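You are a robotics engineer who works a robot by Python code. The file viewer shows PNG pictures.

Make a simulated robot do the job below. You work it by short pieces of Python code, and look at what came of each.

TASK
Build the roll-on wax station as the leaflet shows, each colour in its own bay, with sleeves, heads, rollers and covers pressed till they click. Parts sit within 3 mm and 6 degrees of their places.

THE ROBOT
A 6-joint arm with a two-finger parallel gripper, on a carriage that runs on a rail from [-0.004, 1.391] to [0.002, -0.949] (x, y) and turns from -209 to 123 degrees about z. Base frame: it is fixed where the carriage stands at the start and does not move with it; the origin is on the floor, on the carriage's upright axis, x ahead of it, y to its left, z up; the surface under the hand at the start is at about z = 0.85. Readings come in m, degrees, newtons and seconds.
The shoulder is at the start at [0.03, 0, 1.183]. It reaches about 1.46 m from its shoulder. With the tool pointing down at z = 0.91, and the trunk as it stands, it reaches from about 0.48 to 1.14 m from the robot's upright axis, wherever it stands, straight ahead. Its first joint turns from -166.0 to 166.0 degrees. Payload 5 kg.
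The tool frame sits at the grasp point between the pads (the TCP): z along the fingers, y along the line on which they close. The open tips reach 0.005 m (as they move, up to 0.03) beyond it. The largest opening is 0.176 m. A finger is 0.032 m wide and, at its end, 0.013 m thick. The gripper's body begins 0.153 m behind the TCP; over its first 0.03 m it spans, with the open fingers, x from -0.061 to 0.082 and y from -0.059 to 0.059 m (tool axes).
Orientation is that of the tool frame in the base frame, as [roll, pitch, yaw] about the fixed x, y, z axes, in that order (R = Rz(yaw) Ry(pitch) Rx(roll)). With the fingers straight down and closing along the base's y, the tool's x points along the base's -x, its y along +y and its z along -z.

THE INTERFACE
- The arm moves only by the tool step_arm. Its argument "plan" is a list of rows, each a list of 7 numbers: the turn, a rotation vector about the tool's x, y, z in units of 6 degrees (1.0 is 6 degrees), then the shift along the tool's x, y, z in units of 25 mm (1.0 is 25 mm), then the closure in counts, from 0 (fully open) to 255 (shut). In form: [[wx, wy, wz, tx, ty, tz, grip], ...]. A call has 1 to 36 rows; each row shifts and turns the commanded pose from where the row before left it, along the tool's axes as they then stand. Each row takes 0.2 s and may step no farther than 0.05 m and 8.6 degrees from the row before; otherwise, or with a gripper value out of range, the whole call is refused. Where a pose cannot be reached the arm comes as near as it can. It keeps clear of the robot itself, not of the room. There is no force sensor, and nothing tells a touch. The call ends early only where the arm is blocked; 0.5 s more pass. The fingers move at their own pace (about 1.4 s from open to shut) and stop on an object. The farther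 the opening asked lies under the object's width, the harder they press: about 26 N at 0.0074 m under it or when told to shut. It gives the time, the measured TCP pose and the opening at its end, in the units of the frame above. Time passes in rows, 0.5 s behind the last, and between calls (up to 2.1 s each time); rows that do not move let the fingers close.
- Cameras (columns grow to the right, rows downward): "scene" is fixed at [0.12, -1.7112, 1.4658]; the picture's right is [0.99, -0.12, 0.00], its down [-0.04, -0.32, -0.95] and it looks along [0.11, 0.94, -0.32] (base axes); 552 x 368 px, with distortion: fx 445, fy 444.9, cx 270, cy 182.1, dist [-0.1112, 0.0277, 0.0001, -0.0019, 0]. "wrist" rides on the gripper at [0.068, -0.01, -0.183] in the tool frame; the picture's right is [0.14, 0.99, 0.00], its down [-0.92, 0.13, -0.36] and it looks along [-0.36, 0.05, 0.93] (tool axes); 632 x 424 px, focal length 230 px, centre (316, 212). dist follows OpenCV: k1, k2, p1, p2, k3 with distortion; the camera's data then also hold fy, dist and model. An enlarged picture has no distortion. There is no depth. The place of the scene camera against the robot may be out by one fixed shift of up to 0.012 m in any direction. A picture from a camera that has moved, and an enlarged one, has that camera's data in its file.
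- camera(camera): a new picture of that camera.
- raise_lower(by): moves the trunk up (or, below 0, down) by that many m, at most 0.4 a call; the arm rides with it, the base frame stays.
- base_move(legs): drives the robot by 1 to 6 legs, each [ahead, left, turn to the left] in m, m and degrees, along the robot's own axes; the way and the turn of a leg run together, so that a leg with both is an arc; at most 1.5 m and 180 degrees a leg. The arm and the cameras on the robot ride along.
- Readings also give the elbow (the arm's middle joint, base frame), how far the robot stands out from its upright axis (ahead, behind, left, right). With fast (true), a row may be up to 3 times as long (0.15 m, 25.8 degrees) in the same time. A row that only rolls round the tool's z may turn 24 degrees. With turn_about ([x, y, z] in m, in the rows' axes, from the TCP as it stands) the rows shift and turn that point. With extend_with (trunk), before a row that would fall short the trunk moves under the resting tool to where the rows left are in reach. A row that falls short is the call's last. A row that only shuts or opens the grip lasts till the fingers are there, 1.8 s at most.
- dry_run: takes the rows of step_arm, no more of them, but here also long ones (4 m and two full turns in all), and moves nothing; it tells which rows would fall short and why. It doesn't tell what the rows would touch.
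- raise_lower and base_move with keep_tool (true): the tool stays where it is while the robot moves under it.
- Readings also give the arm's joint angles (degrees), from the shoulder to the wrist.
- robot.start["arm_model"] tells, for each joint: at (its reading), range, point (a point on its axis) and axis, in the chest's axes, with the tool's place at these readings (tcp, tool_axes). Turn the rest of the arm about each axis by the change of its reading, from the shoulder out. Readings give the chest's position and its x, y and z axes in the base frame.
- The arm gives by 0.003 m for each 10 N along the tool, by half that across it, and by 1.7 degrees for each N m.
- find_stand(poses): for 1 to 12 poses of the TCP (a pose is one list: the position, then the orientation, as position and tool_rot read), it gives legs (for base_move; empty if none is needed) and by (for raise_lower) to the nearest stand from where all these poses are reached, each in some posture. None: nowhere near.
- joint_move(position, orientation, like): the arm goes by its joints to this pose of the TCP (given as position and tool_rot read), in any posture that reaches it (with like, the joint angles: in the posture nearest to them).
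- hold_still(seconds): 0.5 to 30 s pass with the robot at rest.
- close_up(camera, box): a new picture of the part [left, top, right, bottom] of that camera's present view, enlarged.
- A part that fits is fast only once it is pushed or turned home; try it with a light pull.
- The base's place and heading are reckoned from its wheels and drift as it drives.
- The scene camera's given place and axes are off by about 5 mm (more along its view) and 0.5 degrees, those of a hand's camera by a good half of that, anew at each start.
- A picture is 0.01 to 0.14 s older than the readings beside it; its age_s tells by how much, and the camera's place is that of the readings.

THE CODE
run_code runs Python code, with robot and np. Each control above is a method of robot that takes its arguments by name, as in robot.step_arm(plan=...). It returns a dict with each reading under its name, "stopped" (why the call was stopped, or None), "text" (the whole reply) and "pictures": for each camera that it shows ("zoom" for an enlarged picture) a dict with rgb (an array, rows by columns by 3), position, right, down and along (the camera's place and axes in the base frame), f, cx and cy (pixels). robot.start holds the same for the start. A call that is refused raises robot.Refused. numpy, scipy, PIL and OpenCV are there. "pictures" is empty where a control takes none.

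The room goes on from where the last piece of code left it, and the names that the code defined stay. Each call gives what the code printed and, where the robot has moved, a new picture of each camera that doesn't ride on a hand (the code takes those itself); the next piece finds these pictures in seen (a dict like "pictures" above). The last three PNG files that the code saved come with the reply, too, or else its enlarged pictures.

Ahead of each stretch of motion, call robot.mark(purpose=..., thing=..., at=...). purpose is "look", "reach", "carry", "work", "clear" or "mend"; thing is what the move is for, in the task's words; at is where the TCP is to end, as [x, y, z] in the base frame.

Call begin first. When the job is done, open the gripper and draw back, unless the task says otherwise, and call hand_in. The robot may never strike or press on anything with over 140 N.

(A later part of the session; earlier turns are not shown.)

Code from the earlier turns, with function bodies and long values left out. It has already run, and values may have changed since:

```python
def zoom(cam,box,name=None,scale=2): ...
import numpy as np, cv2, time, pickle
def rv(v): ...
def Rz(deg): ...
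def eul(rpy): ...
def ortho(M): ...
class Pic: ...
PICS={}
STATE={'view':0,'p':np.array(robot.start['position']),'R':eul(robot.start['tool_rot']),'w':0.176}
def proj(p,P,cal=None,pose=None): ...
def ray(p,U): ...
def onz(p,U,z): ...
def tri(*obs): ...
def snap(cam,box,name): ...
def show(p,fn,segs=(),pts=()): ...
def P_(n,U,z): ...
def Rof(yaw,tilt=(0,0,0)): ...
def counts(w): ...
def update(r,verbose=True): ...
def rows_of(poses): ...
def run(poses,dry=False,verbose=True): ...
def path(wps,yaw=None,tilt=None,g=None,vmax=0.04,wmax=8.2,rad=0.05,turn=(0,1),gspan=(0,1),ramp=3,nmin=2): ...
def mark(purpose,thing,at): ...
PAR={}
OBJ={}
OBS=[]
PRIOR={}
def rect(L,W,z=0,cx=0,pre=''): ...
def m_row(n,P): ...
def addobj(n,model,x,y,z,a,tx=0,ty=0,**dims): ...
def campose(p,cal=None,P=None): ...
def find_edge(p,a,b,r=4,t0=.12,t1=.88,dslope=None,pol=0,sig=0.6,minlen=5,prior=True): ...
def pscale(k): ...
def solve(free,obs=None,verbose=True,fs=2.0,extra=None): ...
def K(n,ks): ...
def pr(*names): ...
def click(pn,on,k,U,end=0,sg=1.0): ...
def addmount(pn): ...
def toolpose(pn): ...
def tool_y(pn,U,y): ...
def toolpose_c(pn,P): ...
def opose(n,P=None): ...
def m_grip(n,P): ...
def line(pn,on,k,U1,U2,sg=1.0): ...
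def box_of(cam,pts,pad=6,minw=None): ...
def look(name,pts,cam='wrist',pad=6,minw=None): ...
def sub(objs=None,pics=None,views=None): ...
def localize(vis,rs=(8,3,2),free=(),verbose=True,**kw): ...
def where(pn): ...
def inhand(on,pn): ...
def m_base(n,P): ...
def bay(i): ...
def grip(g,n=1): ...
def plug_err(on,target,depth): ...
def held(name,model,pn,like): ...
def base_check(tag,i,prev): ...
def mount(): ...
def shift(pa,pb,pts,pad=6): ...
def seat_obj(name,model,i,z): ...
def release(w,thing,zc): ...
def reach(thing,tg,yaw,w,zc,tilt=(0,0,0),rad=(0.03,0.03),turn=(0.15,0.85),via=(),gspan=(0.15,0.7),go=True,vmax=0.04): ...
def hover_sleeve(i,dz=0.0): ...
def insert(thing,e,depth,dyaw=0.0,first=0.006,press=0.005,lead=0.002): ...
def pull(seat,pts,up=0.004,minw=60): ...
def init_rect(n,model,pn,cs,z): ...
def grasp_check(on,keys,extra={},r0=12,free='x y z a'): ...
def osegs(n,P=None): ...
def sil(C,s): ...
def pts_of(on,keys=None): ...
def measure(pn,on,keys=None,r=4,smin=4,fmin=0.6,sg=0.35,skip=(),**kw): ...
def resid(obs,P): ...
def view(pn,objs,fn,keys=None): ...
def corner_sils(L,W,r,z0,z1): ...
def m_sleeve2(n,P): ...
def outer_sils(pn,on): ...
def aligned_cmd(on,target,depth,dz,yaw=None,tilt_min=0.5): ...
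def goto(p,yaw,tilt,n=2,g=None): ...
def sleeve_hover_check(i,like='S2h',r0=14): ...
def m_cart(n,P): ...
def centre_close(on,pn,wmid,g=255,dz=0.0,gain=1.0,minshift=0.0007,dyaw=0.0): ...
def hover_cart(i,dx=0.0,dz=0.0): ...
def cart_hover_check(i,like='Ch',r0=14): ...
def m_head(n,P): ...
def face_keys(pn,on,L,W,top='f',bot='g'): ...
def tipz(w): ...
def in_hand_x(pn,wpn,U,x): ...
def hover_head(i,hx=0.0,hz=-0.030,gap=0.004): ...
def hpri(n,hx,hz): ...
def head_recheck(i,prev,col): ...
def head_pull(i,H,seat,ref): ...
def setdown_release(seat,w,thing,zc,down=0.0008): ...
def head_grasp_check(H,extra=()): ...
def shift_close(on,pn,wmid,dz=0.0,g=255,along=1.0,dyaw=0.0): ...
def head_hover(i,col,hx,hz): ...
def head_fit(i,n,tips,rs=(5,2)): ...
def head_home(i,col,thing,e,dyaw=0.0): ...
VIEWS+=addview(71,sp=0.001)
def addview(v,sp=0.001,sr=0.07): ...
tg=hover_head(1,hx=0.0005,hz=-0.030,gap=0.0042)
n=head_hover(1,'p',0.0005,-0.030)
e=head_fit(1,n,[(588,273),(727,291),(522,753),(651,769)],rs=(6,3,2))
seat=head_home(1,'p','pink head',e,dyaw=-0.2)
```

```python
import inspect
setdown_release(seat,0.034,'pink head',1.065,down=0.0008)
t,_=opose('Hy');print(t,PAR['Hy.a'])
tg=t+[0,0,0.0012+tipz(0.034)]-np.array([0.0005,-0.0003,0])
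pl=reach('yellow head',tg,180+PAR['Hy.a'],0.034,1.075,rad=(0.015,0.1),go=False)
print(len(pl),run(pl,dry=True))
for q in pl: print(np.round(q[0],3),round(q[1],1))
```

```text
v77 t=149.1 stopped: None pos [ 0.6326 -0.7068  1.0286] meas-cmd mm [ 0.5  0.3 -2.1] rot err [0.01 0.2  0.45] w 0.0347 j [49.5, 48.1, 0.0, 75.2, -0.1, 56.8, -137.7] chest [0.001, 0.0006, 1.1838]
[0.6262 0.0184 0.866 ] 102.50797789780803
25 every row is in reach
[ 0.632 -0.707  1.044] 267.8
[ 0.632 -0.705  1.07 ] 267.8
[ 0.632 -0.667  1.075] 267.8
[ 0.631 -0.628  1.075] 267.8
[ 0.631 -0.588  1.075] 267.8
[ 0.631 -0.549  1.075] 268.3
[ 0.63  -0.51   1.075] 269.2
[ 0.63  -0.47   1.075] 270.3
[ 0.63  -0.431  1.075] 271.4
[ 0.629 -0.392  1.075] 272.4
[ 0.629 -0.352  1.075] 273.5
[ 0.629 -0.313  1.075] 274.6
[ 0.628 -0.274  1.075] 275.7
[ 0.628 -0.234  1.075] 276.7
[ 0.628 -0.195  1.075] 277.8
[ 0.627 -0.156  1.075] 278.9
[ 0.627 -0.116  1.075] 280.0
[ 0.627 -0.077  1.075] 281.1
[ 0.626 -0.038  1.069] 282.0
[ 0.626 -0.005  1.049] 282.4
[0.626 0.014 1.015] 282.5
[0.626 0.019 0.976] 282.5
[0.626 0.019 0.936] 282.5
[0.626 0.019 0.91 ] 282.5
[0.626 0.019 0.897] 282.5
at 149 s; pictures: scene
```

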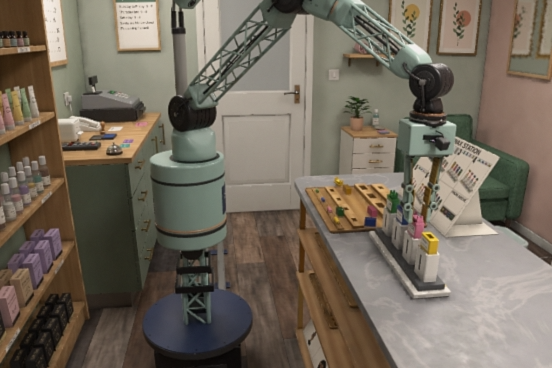

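```python
t,R=opose('Hy')
print([ (n,p.view) for n,p in PICS.items() if p.cam=='wrist' and p.view in (0,1,2,4,10,17,25,32,44,50,56,64,71)])
fp=[]
for s in (1,-1):
    c=[t+R.T.T@np.array([0,0,0])+Rz(PAR['Hy.a']+90)@np.array([x,s*y,0.001]) for x,y in [(0.016,0.017),(-0.016,0.017),(-0.016,0.031),(0.016,0.031)]]
    fp+=[(c[i],c[(i+1)%4]) for i in range(4)]
print(R.round(2))
```

```text
[('w0a', 0), ('w0b', 0), ('w0c', 0), ('w0d', 0), ('w0e', 0), ('w0f', 0), ('w0fl', 0), ('w0fr', 0), ('w0g', 0), ('w0h', 0), ('w0i', 0), ('w0j', 0), ('w0k', 0), ('w1', 1), ('w1a', 1), ('w1b', 1), ('w1c', 1), ('w1d', 1), ('w1e', 1), ('w1f', 1), ('w1g', 1), ('w1h', 1), ('w1L', 1), ('w1R', 1), ('w0', 0), ('w2', 2), ('w2a', 2), ('w2b', 2), ('w2c', 2), ('w2d', 2), ('w4', 4), ('w4a', 4), ('w4b', 4), ('w4c', 4), ('w4d', 4), ('w4e', 4), ('w4f', 4), ('w10', 10), ('w10a', 10), ('w10y', 10), ('w10b', 10), ('w10h', 10), ('w10r', 10), ('w10c', 10), ('w10s', 10), ('w17', 17), ('w17a', 17), ('w17x0', 17), ('w17x1', 17), ('w17x2', 17), ('w17s', 17), ('w17p', 17), ('w17g', 17), ('w17y', 17), ('w17h', 17), ('w17r', 17), ('w25', 25), ('w25a', 25), ('w25x0', 25), ('w25p', 25), ('w25s', 25), ('w32', 32), ('w32a', 32), ('w32y', 32), ('w32b', 32), ('w32r', 32), ('w32c', 32), ('w32h', 32), ('w32d', 32), ('w44', 44), ('w44a', 44), ('w44y', 44), ('w44c', 44), ('w44h', 44), ('w50', 50), ('w50a', 50), ('w50g', 50), ('w50b', 50), ('w50h', 50), ('w50i', 50), ('w50p', 50), ('w56', 56), ('w56a', 56), ('w56p', 56), ('w56b', 56), ('w56r', 56), ('w56h', 56), ('w64', 64), ('w64a', 64), ('w64x0', 64), ('w64x1', 64), ('w64r', 64), ('w64g', 64), ('w64y', 64), ('w71', 71), ('w71a', 71), ('w71r', 71), ('w71c', 71)]
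[[-0.22 -0.98  0.  ]
 [ 0.98 -0.22  0.  ]
 [ 0.    0.    1.  ]]
at 149 s; pictures: none, as the robot has not moved
```

```python
fp=[]
for s in (1,-1):
    c=[t+R@np.array([s*y,x,0.001])[[1,0,2]] for x,y in [(0.016,0.017),(-0.016,0.017),(-0.016,0.031),(0.016,0.031)]]
    fp+=[(c[i],c[(i+1)%4]) for i in range(4)]
for n in PICS:
    p=PICS[n]
    if p.cam=='wrist':
        C,Rc=campose(p)
        if (t-C)@Rc[:,2]>0.03:
            uv=proj(p,t[None])[0]
            if 0<uv[0]<p.rgb.shape[1] and 0<uv[1]<p.rgb.shape[0]: print(n,uv.round(),round(p.f),round(np.linalg.norm(t-C),3), C.round(2))
show('sHby','c.png',fp)
```

```text
w0c [381. 338.] 881 0.537 [ 0.53 -0.07  1.39]
w0 [349. 173.] 230 0.537 [ 0.53 -0.07  1.39]
w10 [364. 410.] 230 0.562 [ 0.79 -0.45  1.13]
w17 [398. 260.] 230 0.311 [ 0.72 -0.13  1.12]
w32 [296.  88.] 230 0.271 [0.59 0.02 1.13]
w32y [307. 219.] 1384 0.271 [0.59 0.02 1.13]
w34 [296. 387.] 230 0.727 [ 0.64 -0.6   1.25]
w40 [292. 410.] 230 0.805 [ 0.64 -0.69  1.25]
w44 [366.  84.] 230 0.276 [0.69 0.   1.13]
w44y [310. 238.] 1384 0.276 [0.69 0.   1.13]
w58 [294. 395.] 230 0.72 [ 0.64 -0.6   1.23]
w59 [296. 397.] 230 0.719 [ 0.64 -0.6   1.23]
w64 [252. 276.] 230 0.284 [ 0.58 -0.15  1.09]
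w66 [292. 419.] 230 0.795 [ 0.64 -0.69  1.23]
at 149 s; pictures: c.png
```

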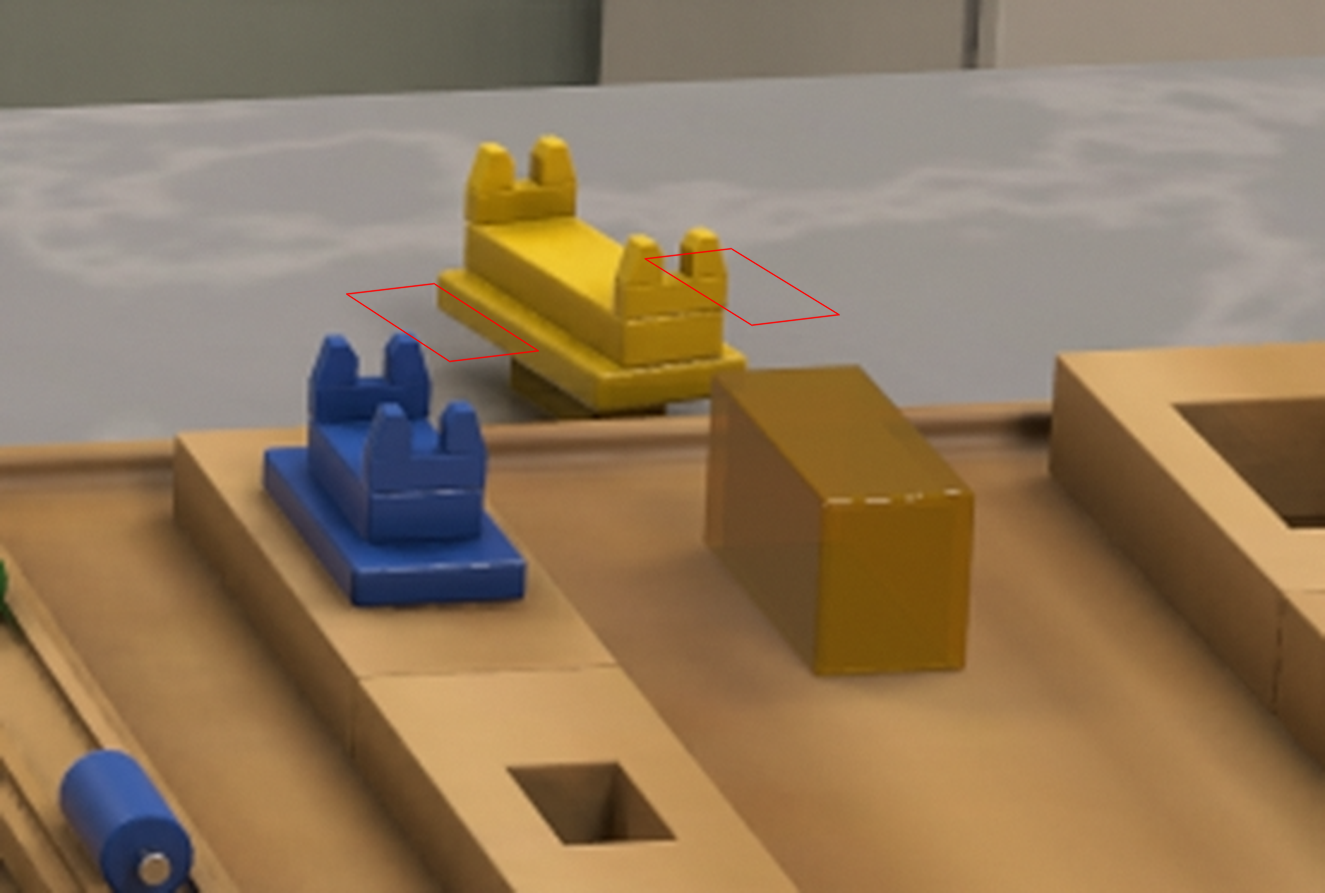

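```python
reach('yellow head',tg,180+PAR['Hy.a'],0.034,1.075,rad=(0.015,0.1))
print([k for k in OBJ.keys()])
head_grasp_check('Hy')
```

```text
v78 t=154.6 stopped: None pos [0.6246 0.0168 0.8956] meas-cmd mm [-1.1 -1.9 -1.4] rot err [0.2  0.04 0.59] w 0.0347 j [-1.7, 37.5, 0.0, 127.7, 0.2, 14.8, -101.3] chest [0.0008, 0.0006, 1.1838]
['base', 'rowH', 'rowC', 'rowS', 'S2', 'S1', 'G0', 'G1', 'G2', 'S2h', 'G4', 'S2h5', 'S2h7', 'SB3', 'Sh12', 'SB2', 'S3', 'S4', 'Cg', 'Cp', 'Cy', 'Cb', 'Sh19', 'Sh20', 'SB1', 'Sh27', 'SB0', 'Ch', 'CB3', 'Ch40', 'CB2', 'Ch46', 'CB1', 'Ch52', 'CB0', 'Hg', 'Hp', 'Hb', 'Hy', 'G56', 'Hg58', 'Hg59', 'HgB', 'Gn', 'Hb66', 'HbB', 'G71', 'Hp73', 'HpB']
n 23 median px 0.34 rms 0.66 bad []
['f+w', 'f-w', 'f+l', 'g-l']
Hy x=626.23(0.02) y=18.41(0.04) z=866.00(0.08) a=102.54(0.08) tx=0.00 ty=0.00
w78 tool [624.5  16.3 894.2] minus cmd [-1.2 -2.4 -2.8] rot [ 0.05 -0.08  0.31]
Hy in hand frame mm [ -1.7   2.1 -28.2] yaw 179.73 tilt [-0.09 -0.03]
at 155 s; pictures: scene, b.png, a.png, c.png
```

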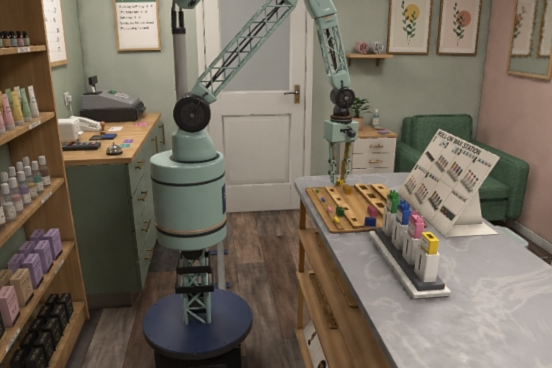

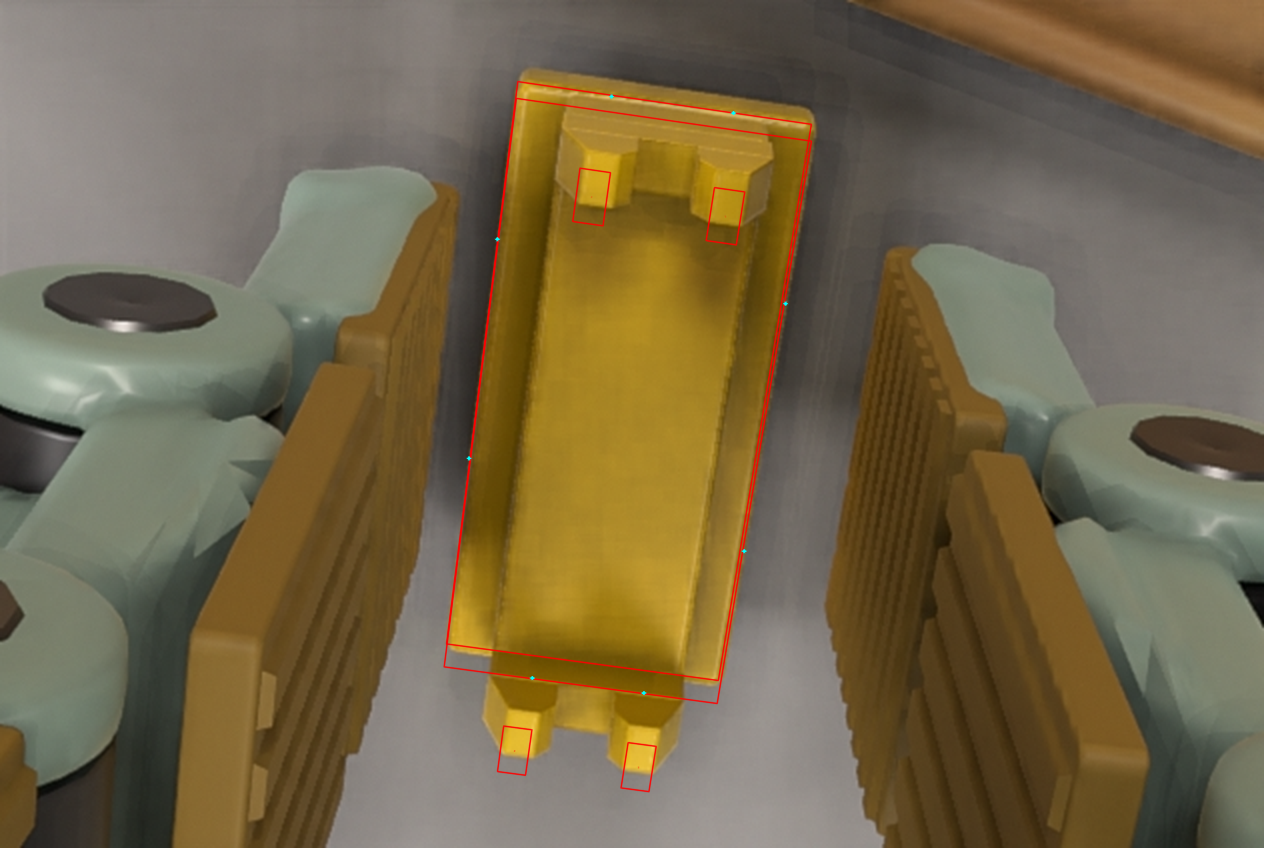

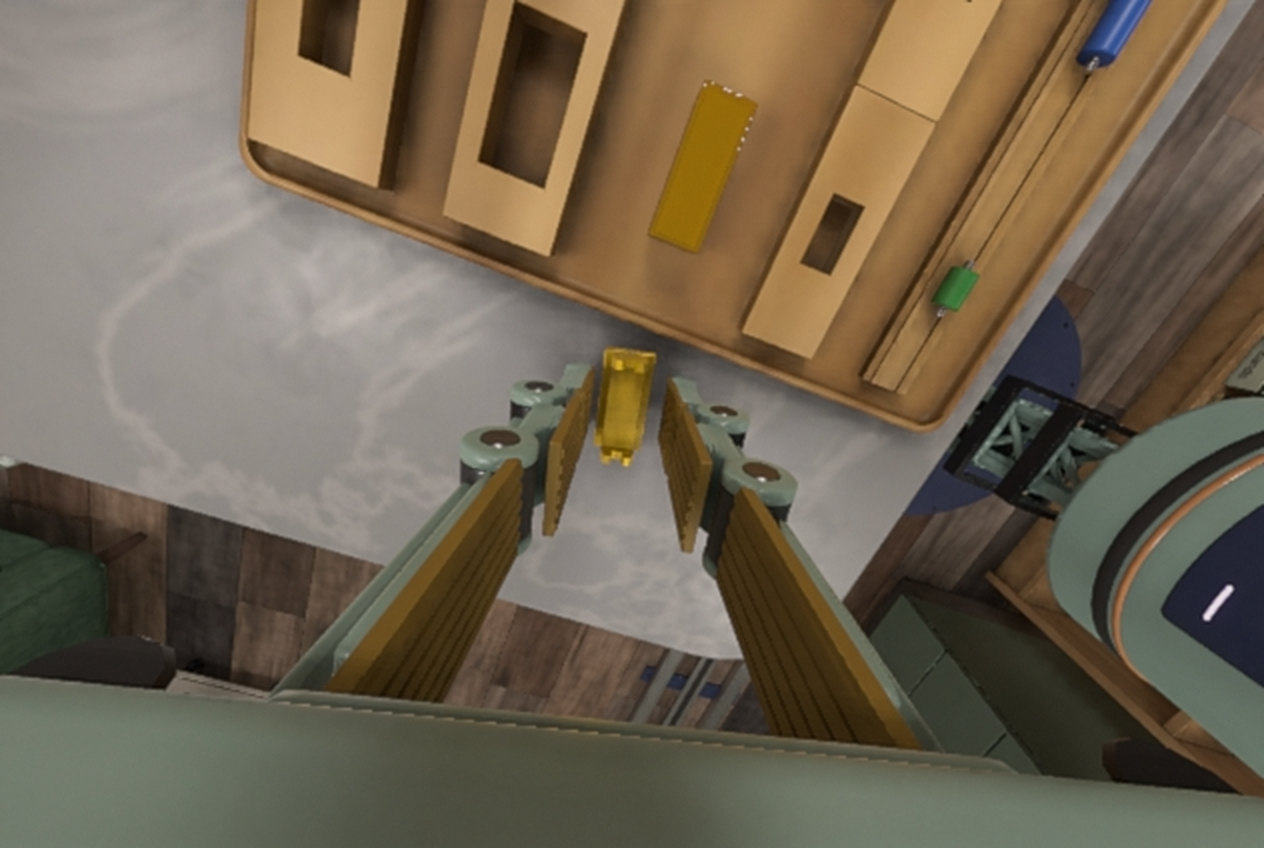

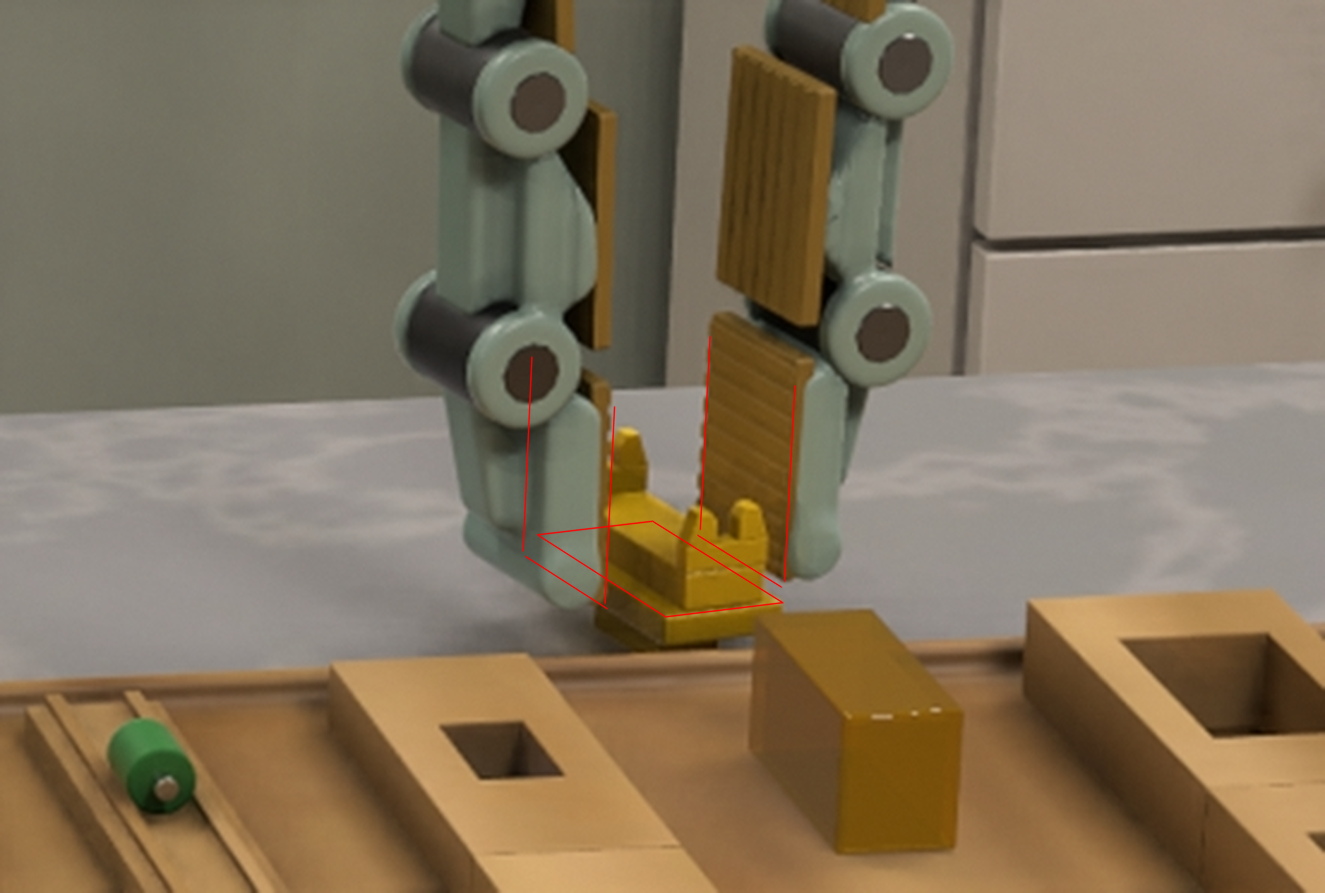

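```python
V=78;w='w78'
print(list(osegs('rowH').keys()))
snap('wrist',[420,95,520,170],'w78r');snap('wrist',[300,30,420,135],'w78y');snap('wrist',[360,30,490,190],'w78h');snap('wrist',[205,0,325,135],'w78c')
OBS[:]=[o for o in OBS if not(o['p']=='w78a')]
# object's +x end is far from the camera here (yaw 180 in hand)
for k,U in zip(['t--c','t-+c','t+-c','t++c'],[(598,178),(728,195),(519,742),(641,757)]): print(k,proj(PICS['w78a'],osegs('Hy')[k][0][None])*2)
view('w78h',['rowH'],'a.png');view('w78c',['rowC'],'b.png');show('w78r','c.png')
```

```text
['h0+w', 'h0-l', 'h0-w', 'h0+l', 'h1+w', 'h1-l', 'h1-w', 'h1+l', 'h2+w', 'h2-l', 'h2-w', 'h2+l', 'h3+w', 'h3-l', 'h3-w', 'h3+l']
t--c [[591.5557 197.1327]]
t-+c [[725.3967 216.3302]]
t+-c [[514.6596 750.7514]]
t++c [[638.5697 767.1969]]
at 155 s; pictures: a.png, b.png, c.png
```

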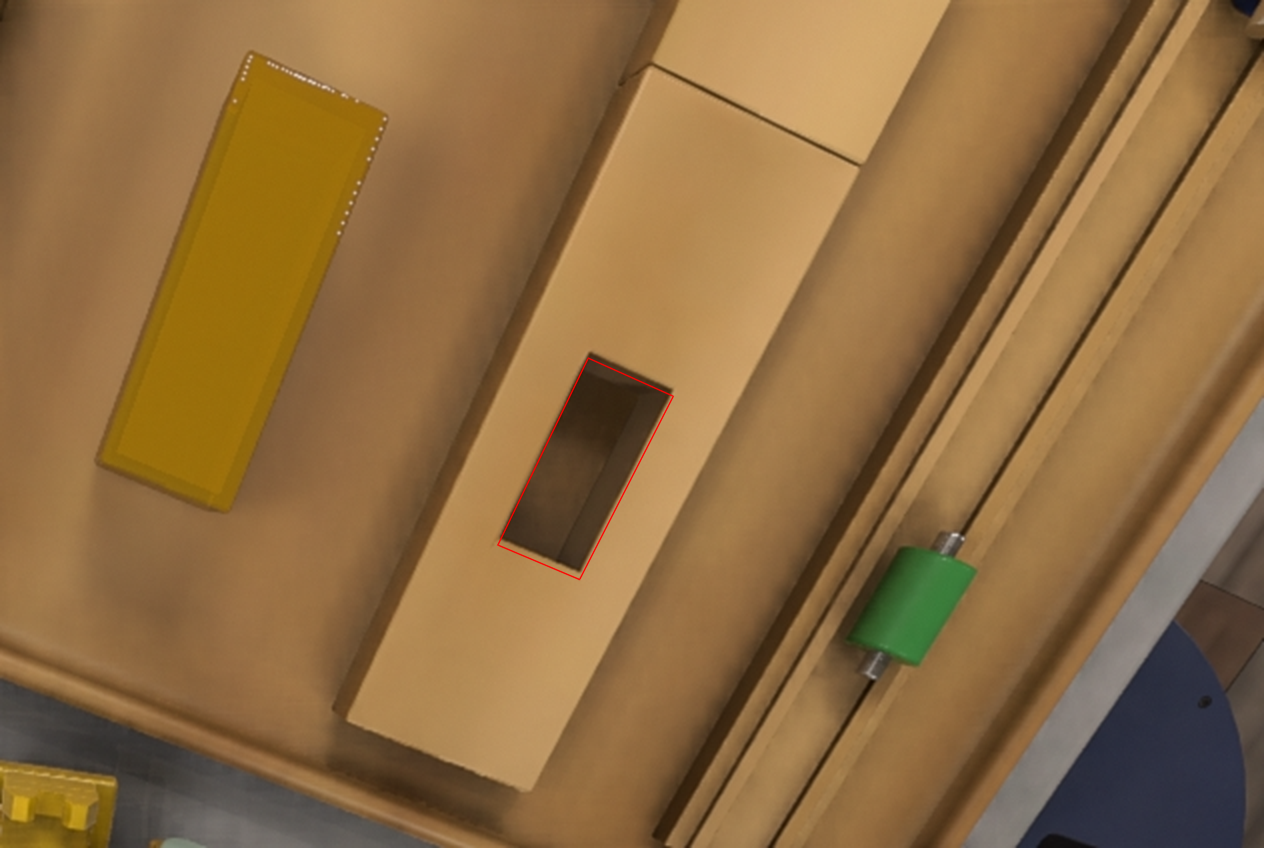

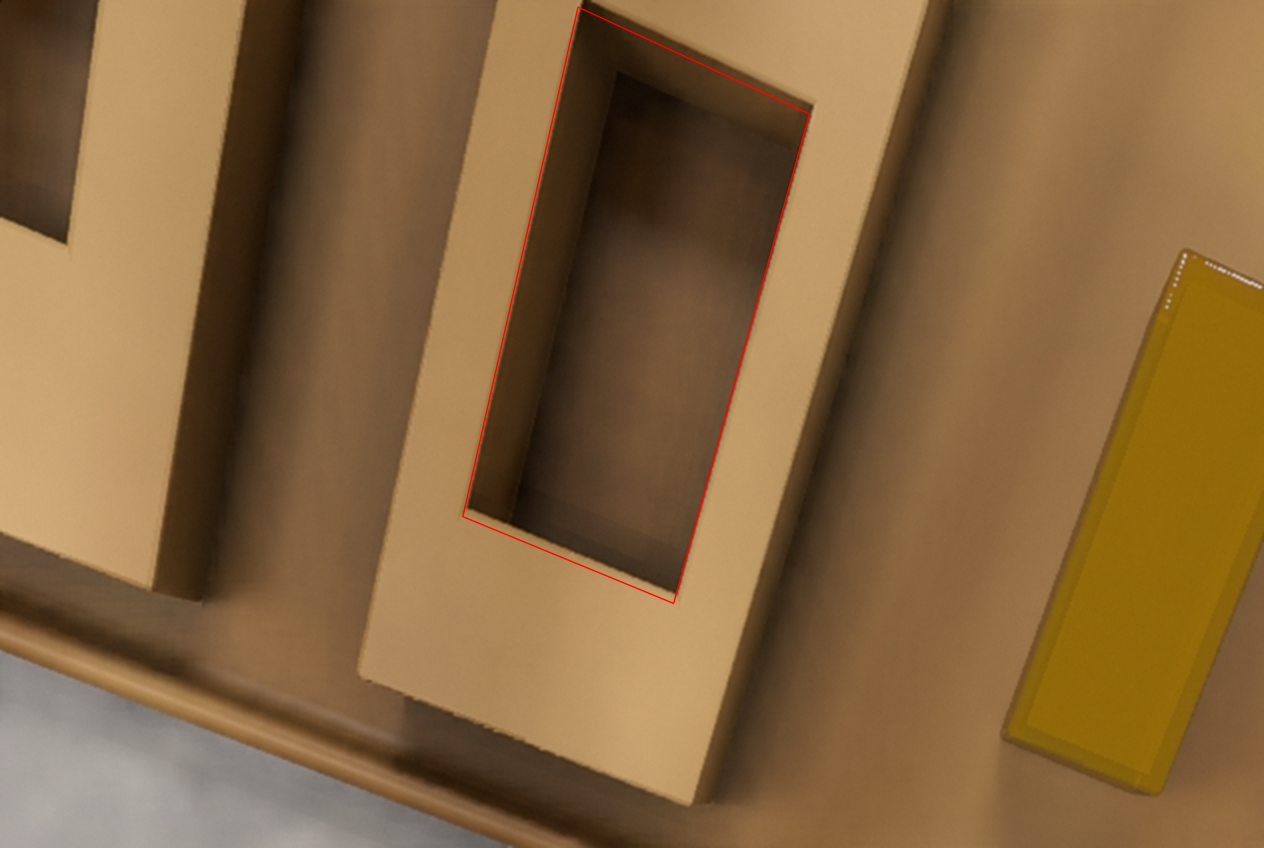

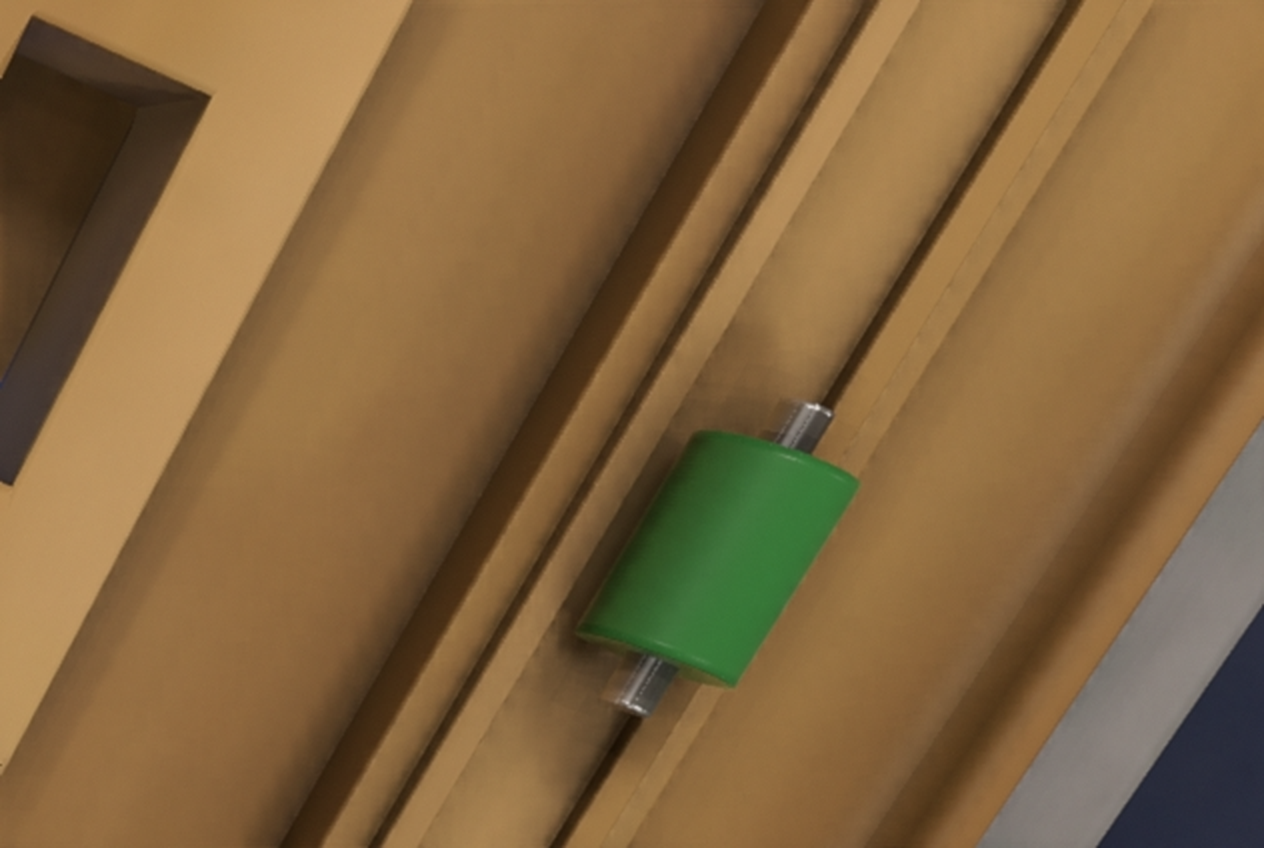

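```python
for k,U in zip(['t--c','t-+c','t+-c','t++c'],[(598,180),(728,197),(519,742),(641,757)]): click('w78a','Hy',k,U,sg=1.0)
localize({'w78h':{'rowH':['h3']},'w78c':{'rowC':['h3']}},rs=(6,3,2))
print(measure('w78a','Hy',['f+w','f-w','g-l'],r=3,smin=3))
res=solve(K('Hy','x y z a')+addview(78),sub(['Hy'])+[o for o in sub(views=[78]) if o['o']!='Hy'])
pr('Hy');where('w78');inhand('Hy','w78');view('w78a',['Hy'],'b.png',['f','g','t']);view('s78a',['Hy','Gn'],'c.png',['f','tip','side'])
```

```text
n 12 median px 0.21 rms 1.15 bad [('w78a', 'Hy', 't+-c', [-0.2, -4.1])]
v78 0=-0.31(1.15) 1=0.70(0.97) 2=0.46(0.39) 3=0.81(0.22) 4=0.33(0.24) 5=0.85(0.10)
['f+w', 'f-w', 'g-l']
n 34 median px 0.22 rms 0.91 bad [('w78a', 'Hy', 't+-c', [-0.1, -4.1]), ('w78a', 'Hy', 'f-w', [1.6, 1.8])]
Hy x=626.23(0.02) y=18.40(0.03) z=866.02(0.08) a=102.53(0.08) tx=0.00 ty=0.00
w78 tool [624.4  17.4 895. ] minus cmd [-1.3 -1.3 -2. ] rot [ 0.01 -0.04  0.35]
Hy in hand frame mm [ -0.5   2.  -29. ] yaw 179.67 tilt [-0.04 -0.01]
at 155 s; pictures: b.png, c.png
```

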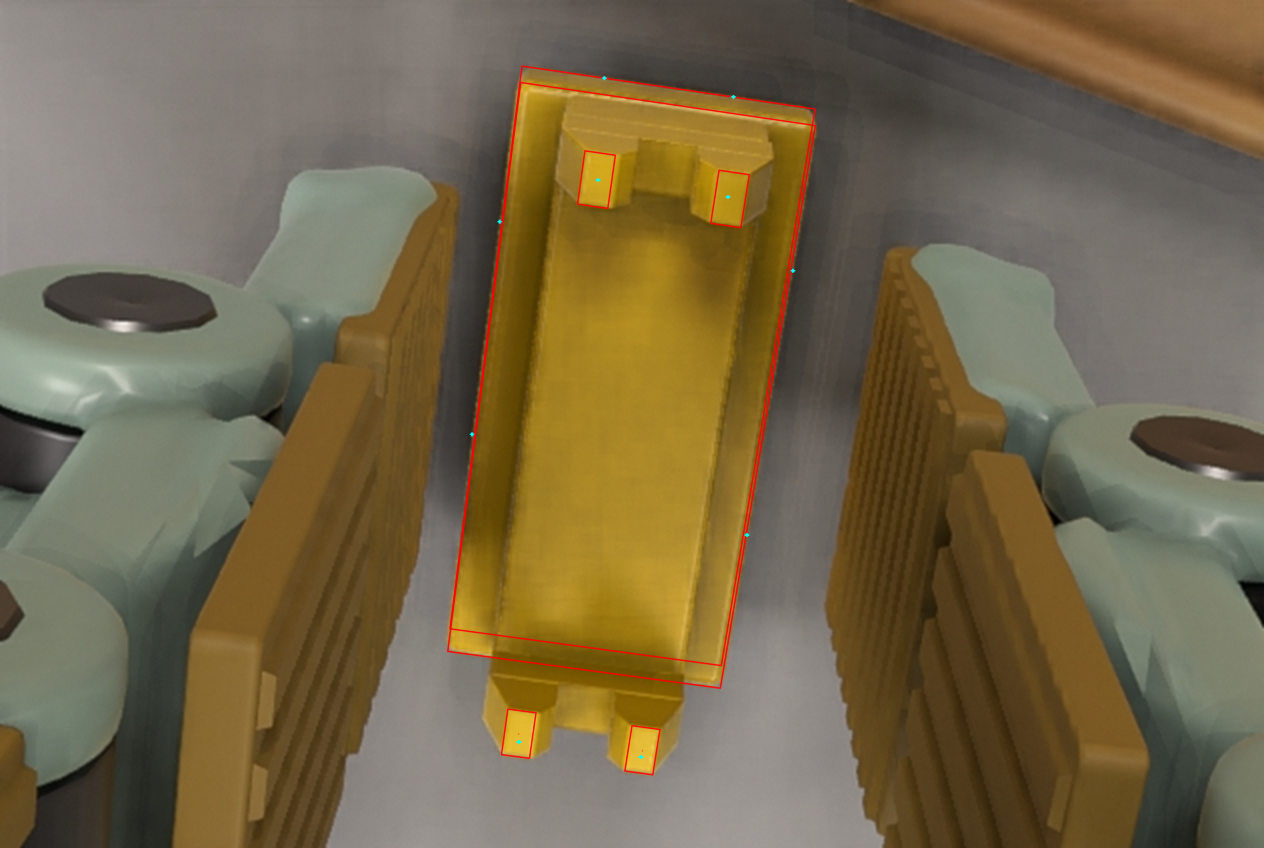

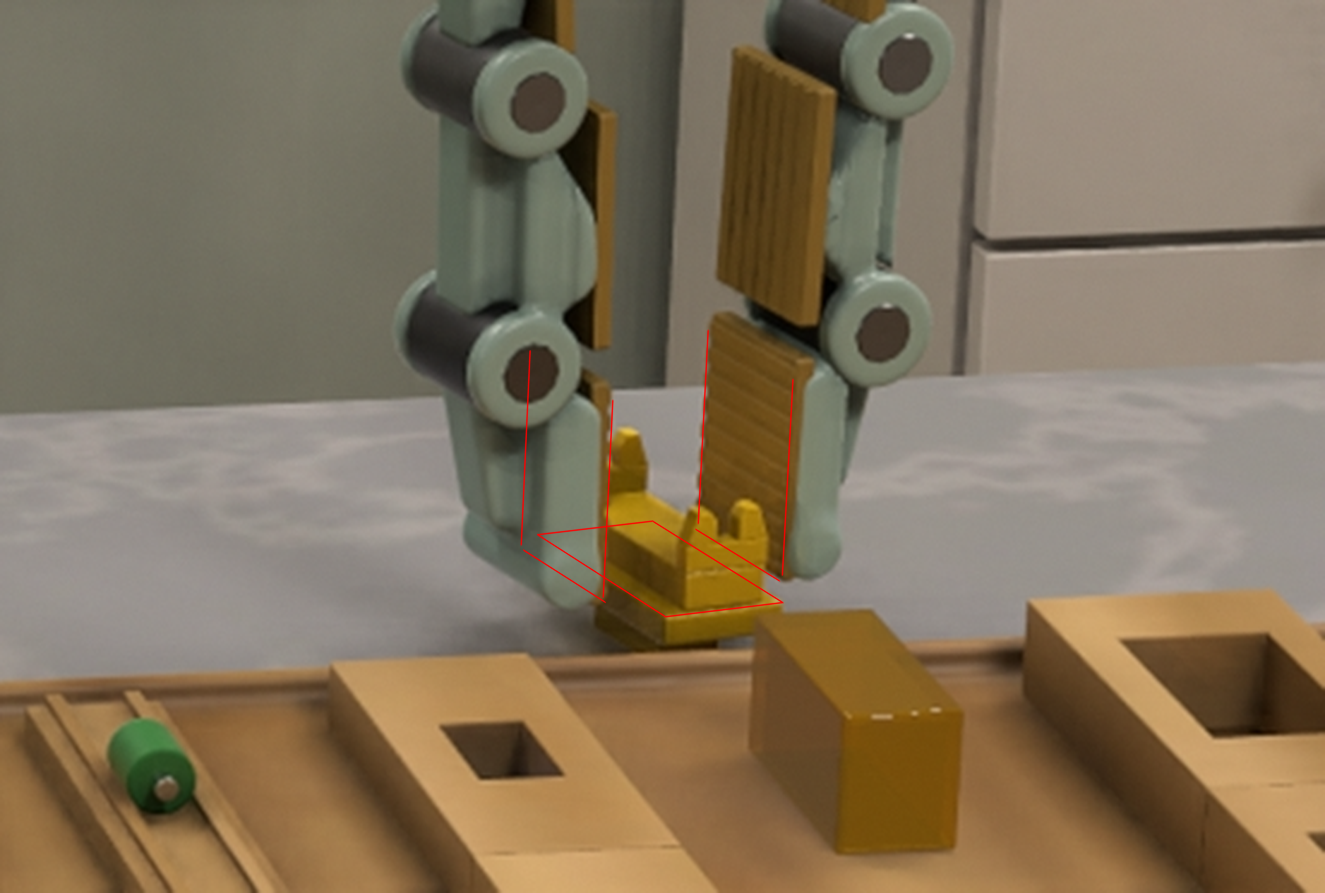

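```python
shift_close('Hy','w78',0.028,dz=0.0014,along=0)
V=STATE['view'];look('s%da'%V,np.r_[pts_of('Hy',['g']),[opose('Hy')[0]+[0,0,0.06]]],'scene',minw=56,pad=2);view('s%da'%V,['Hy'],'c.png',['f'])
look('w%da'%V,pts_of('Hy',['g','t']));view('w%da'%V,['Hy'],'a.png',['f','t'])
```

```text
v79 t=155.6 stopped: None pos [0.6264 0.0183 0.897 ] meas-cmd mm [-1.3 -0.8 -1.4] rot err [0.1  0.02 0.59] w 0.016 j [-1.8, 37.3, 0.0, 127.5, 0.2, 15.2, -101.3] chest [0.001, 0.0006, 1.1838]
at 156 s; pictures: scene, c.png, a.png
```

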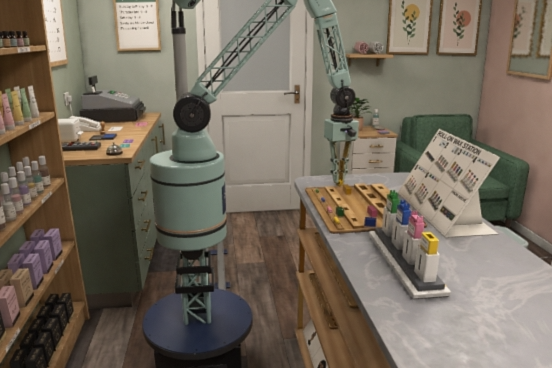

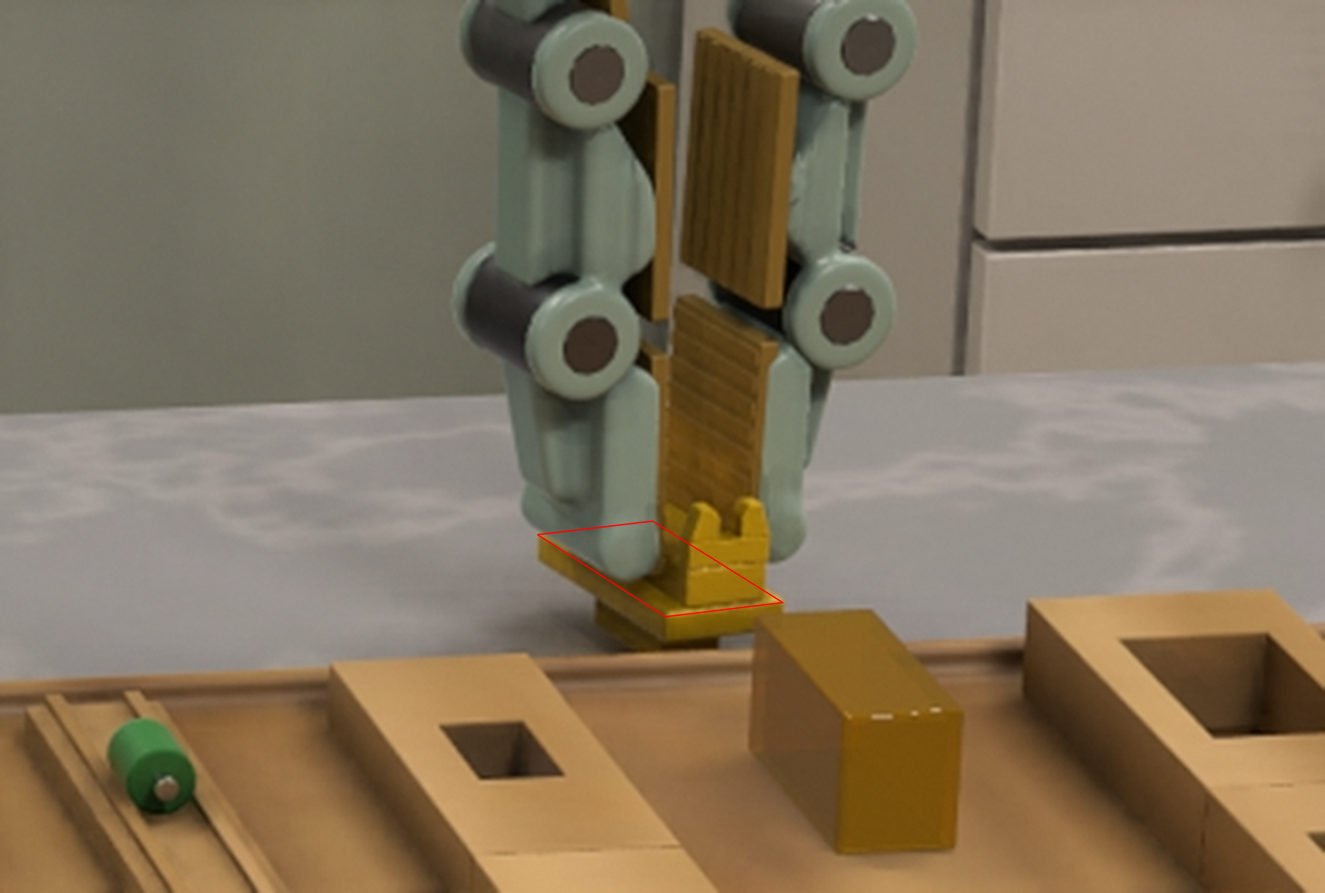

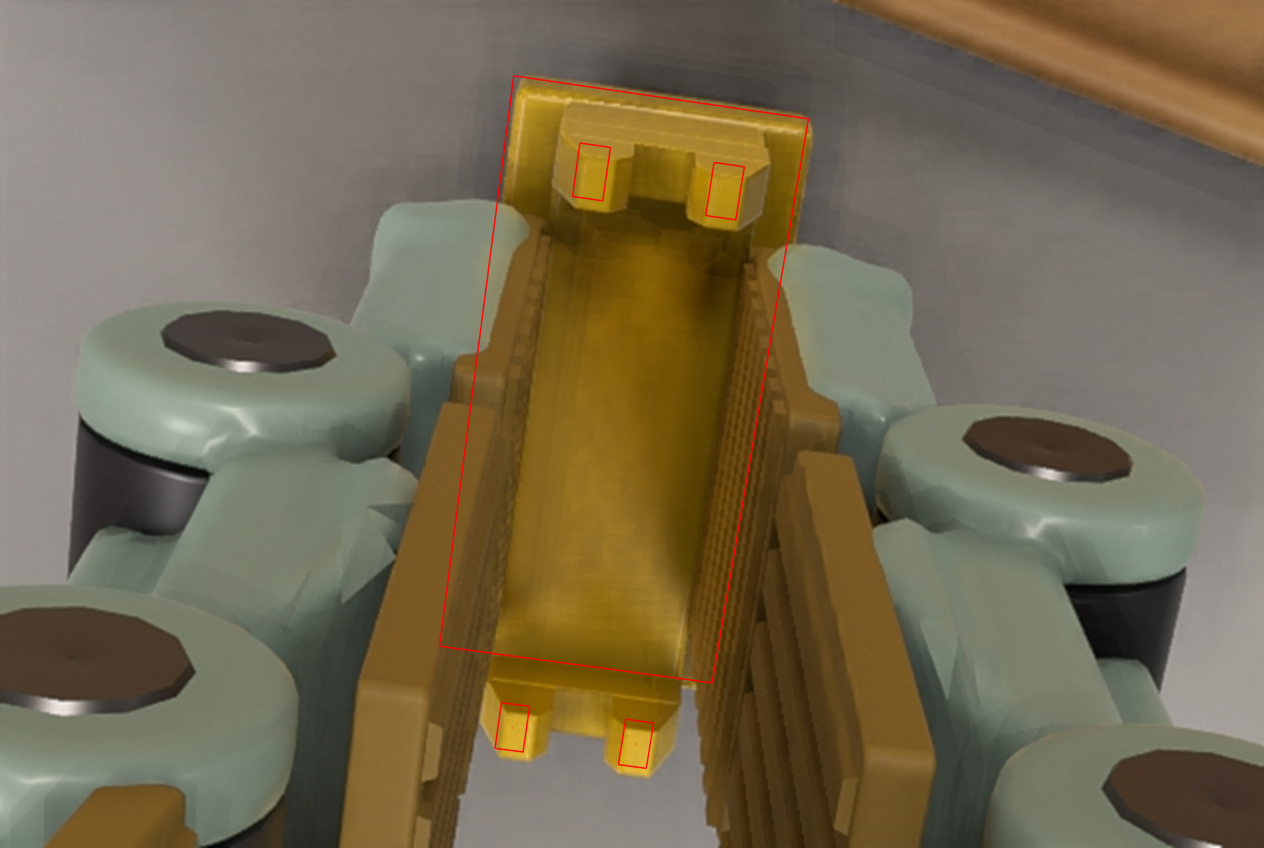

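```python
hx,hz=-0.0005,-0.0304
reach('yellow head',hover_head(0,hx,hz),268,None,1.085,rad=(0.08,0.02))
n=head_hover(0,'y',hx,hz)
```

```text
v80 t=161.7 stopped: None pos [ 0.6313 -0.7975  1.045 ] meas-cmd mm [ 2.4 -1.  -1. ] rot err [-0.  -0.1  0.5] w 0.016 j [53.0, 53.8, 0.0, 60.5, 0.0, 65.5, -141.4] chest [0.0007, 0.0007, 1.1838]
at 162 s; pictures: scene, a.png, c.png
```

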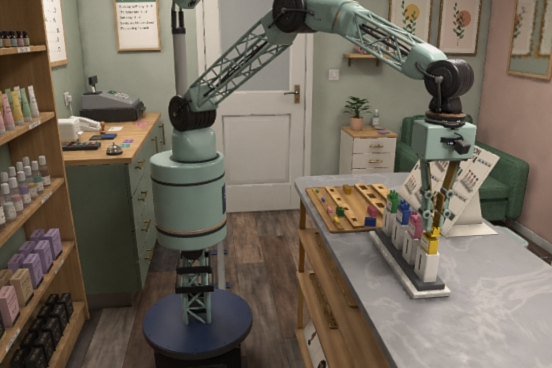

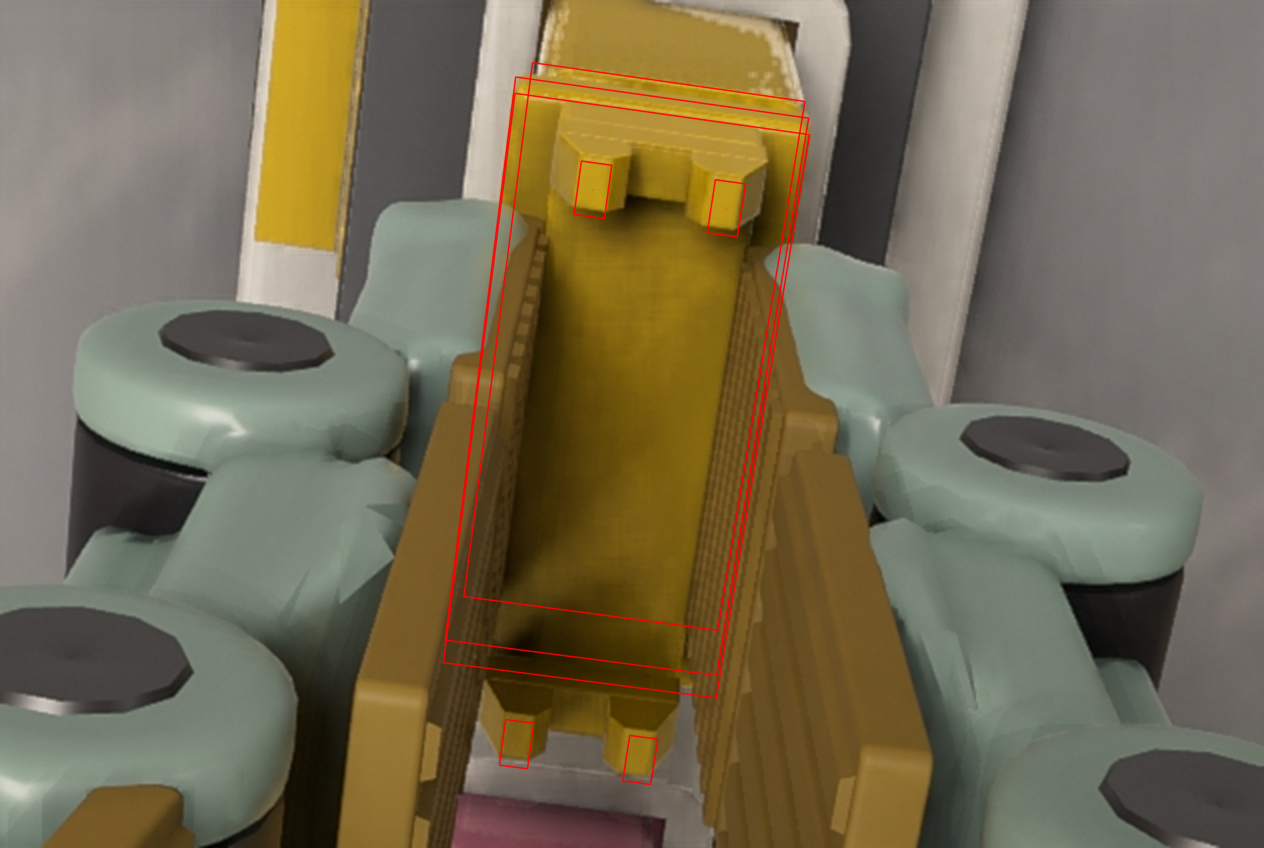

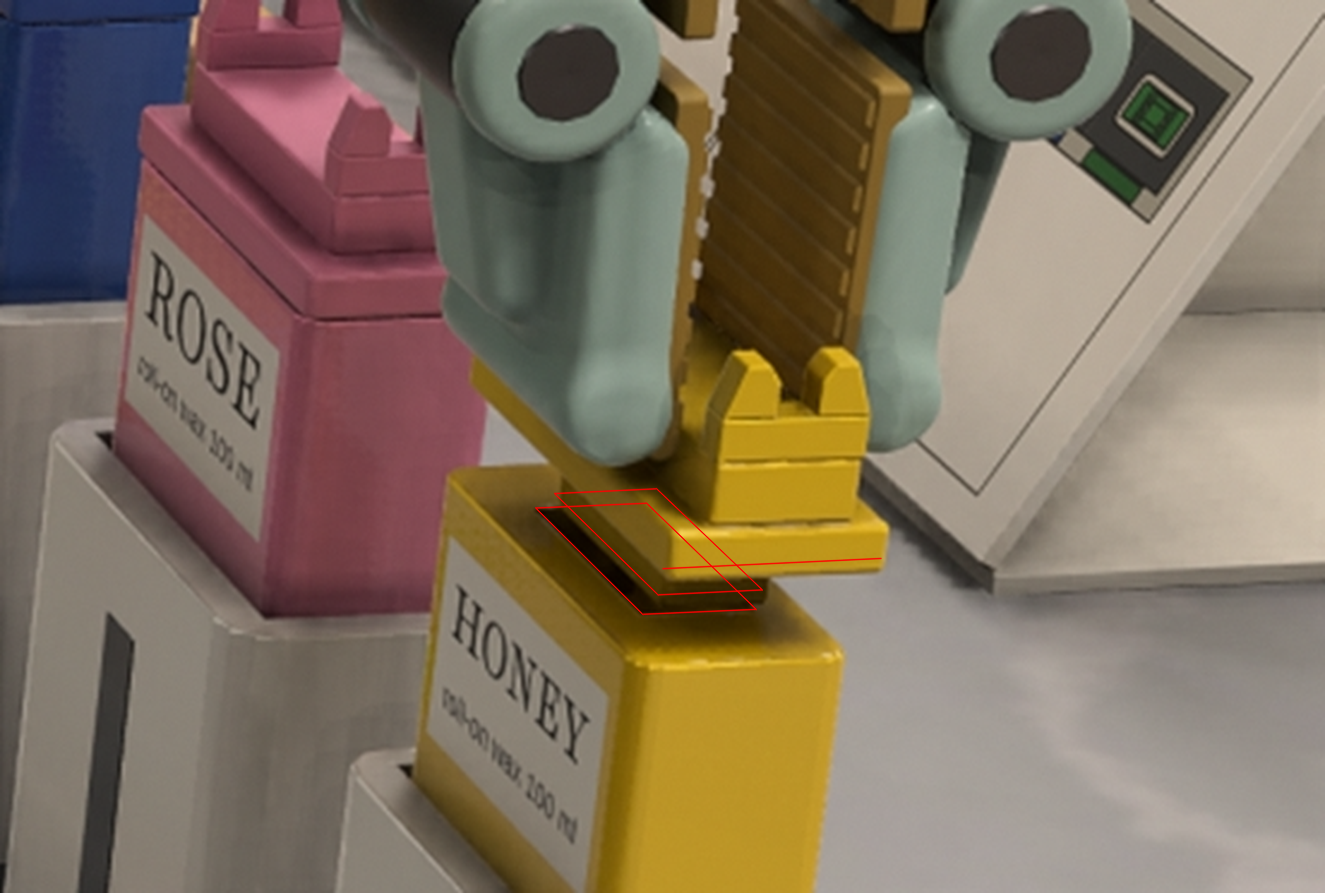

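```python
e=head_fit(0,n,[(591,183),(724,202),(515,737),(637,753)]);view('w80c',['SB0','base'],'b.png',['i-l','b-l','end-','e0'])
```

```text
n 5 median px 0.2 rms 0.55 bad []
v80 0=1.05(0.75) 1=-0.14(1.13) 2=-0.43(1.08) 3=0.29(0.40) 4=-0.32(0.24) 5=0.61(0.38)
['i+w', 'i-l']
n 22 median px 0.13 rms 0.35 bad []
['g+l', 'f-w', 'v+w', 'p+l'] [('w80c', 'base', 'end-', [1.3, 1.1]), ('w80a', 'Hy80', 'g+l', [-0.8, 0.3])]
Hy80 x=-0.02(0.08) y=-0.01(0.06) z=-30.59(0.26) a=-0.12(0.13) tx=-0.78(0.23) ty=-0.12(0.20)
CB0 x=630.30(0.08) y=-796.59(0.09) z=996.96(0.07) a=88.45(0.23) tx=0.00 ty=0.00
w80 tool [ 631.3 -798.  1045.1] minus cmd [ 2.4 -1.5 -0.8] rot [-0.06 -0.17  0.48]
lower end minus target mm [ 0.92 -1.48  3.  ] yaw 88.36 tilt [-0.16  0.61]
at 162 s; pictures: a.png, c.png, b.png
```

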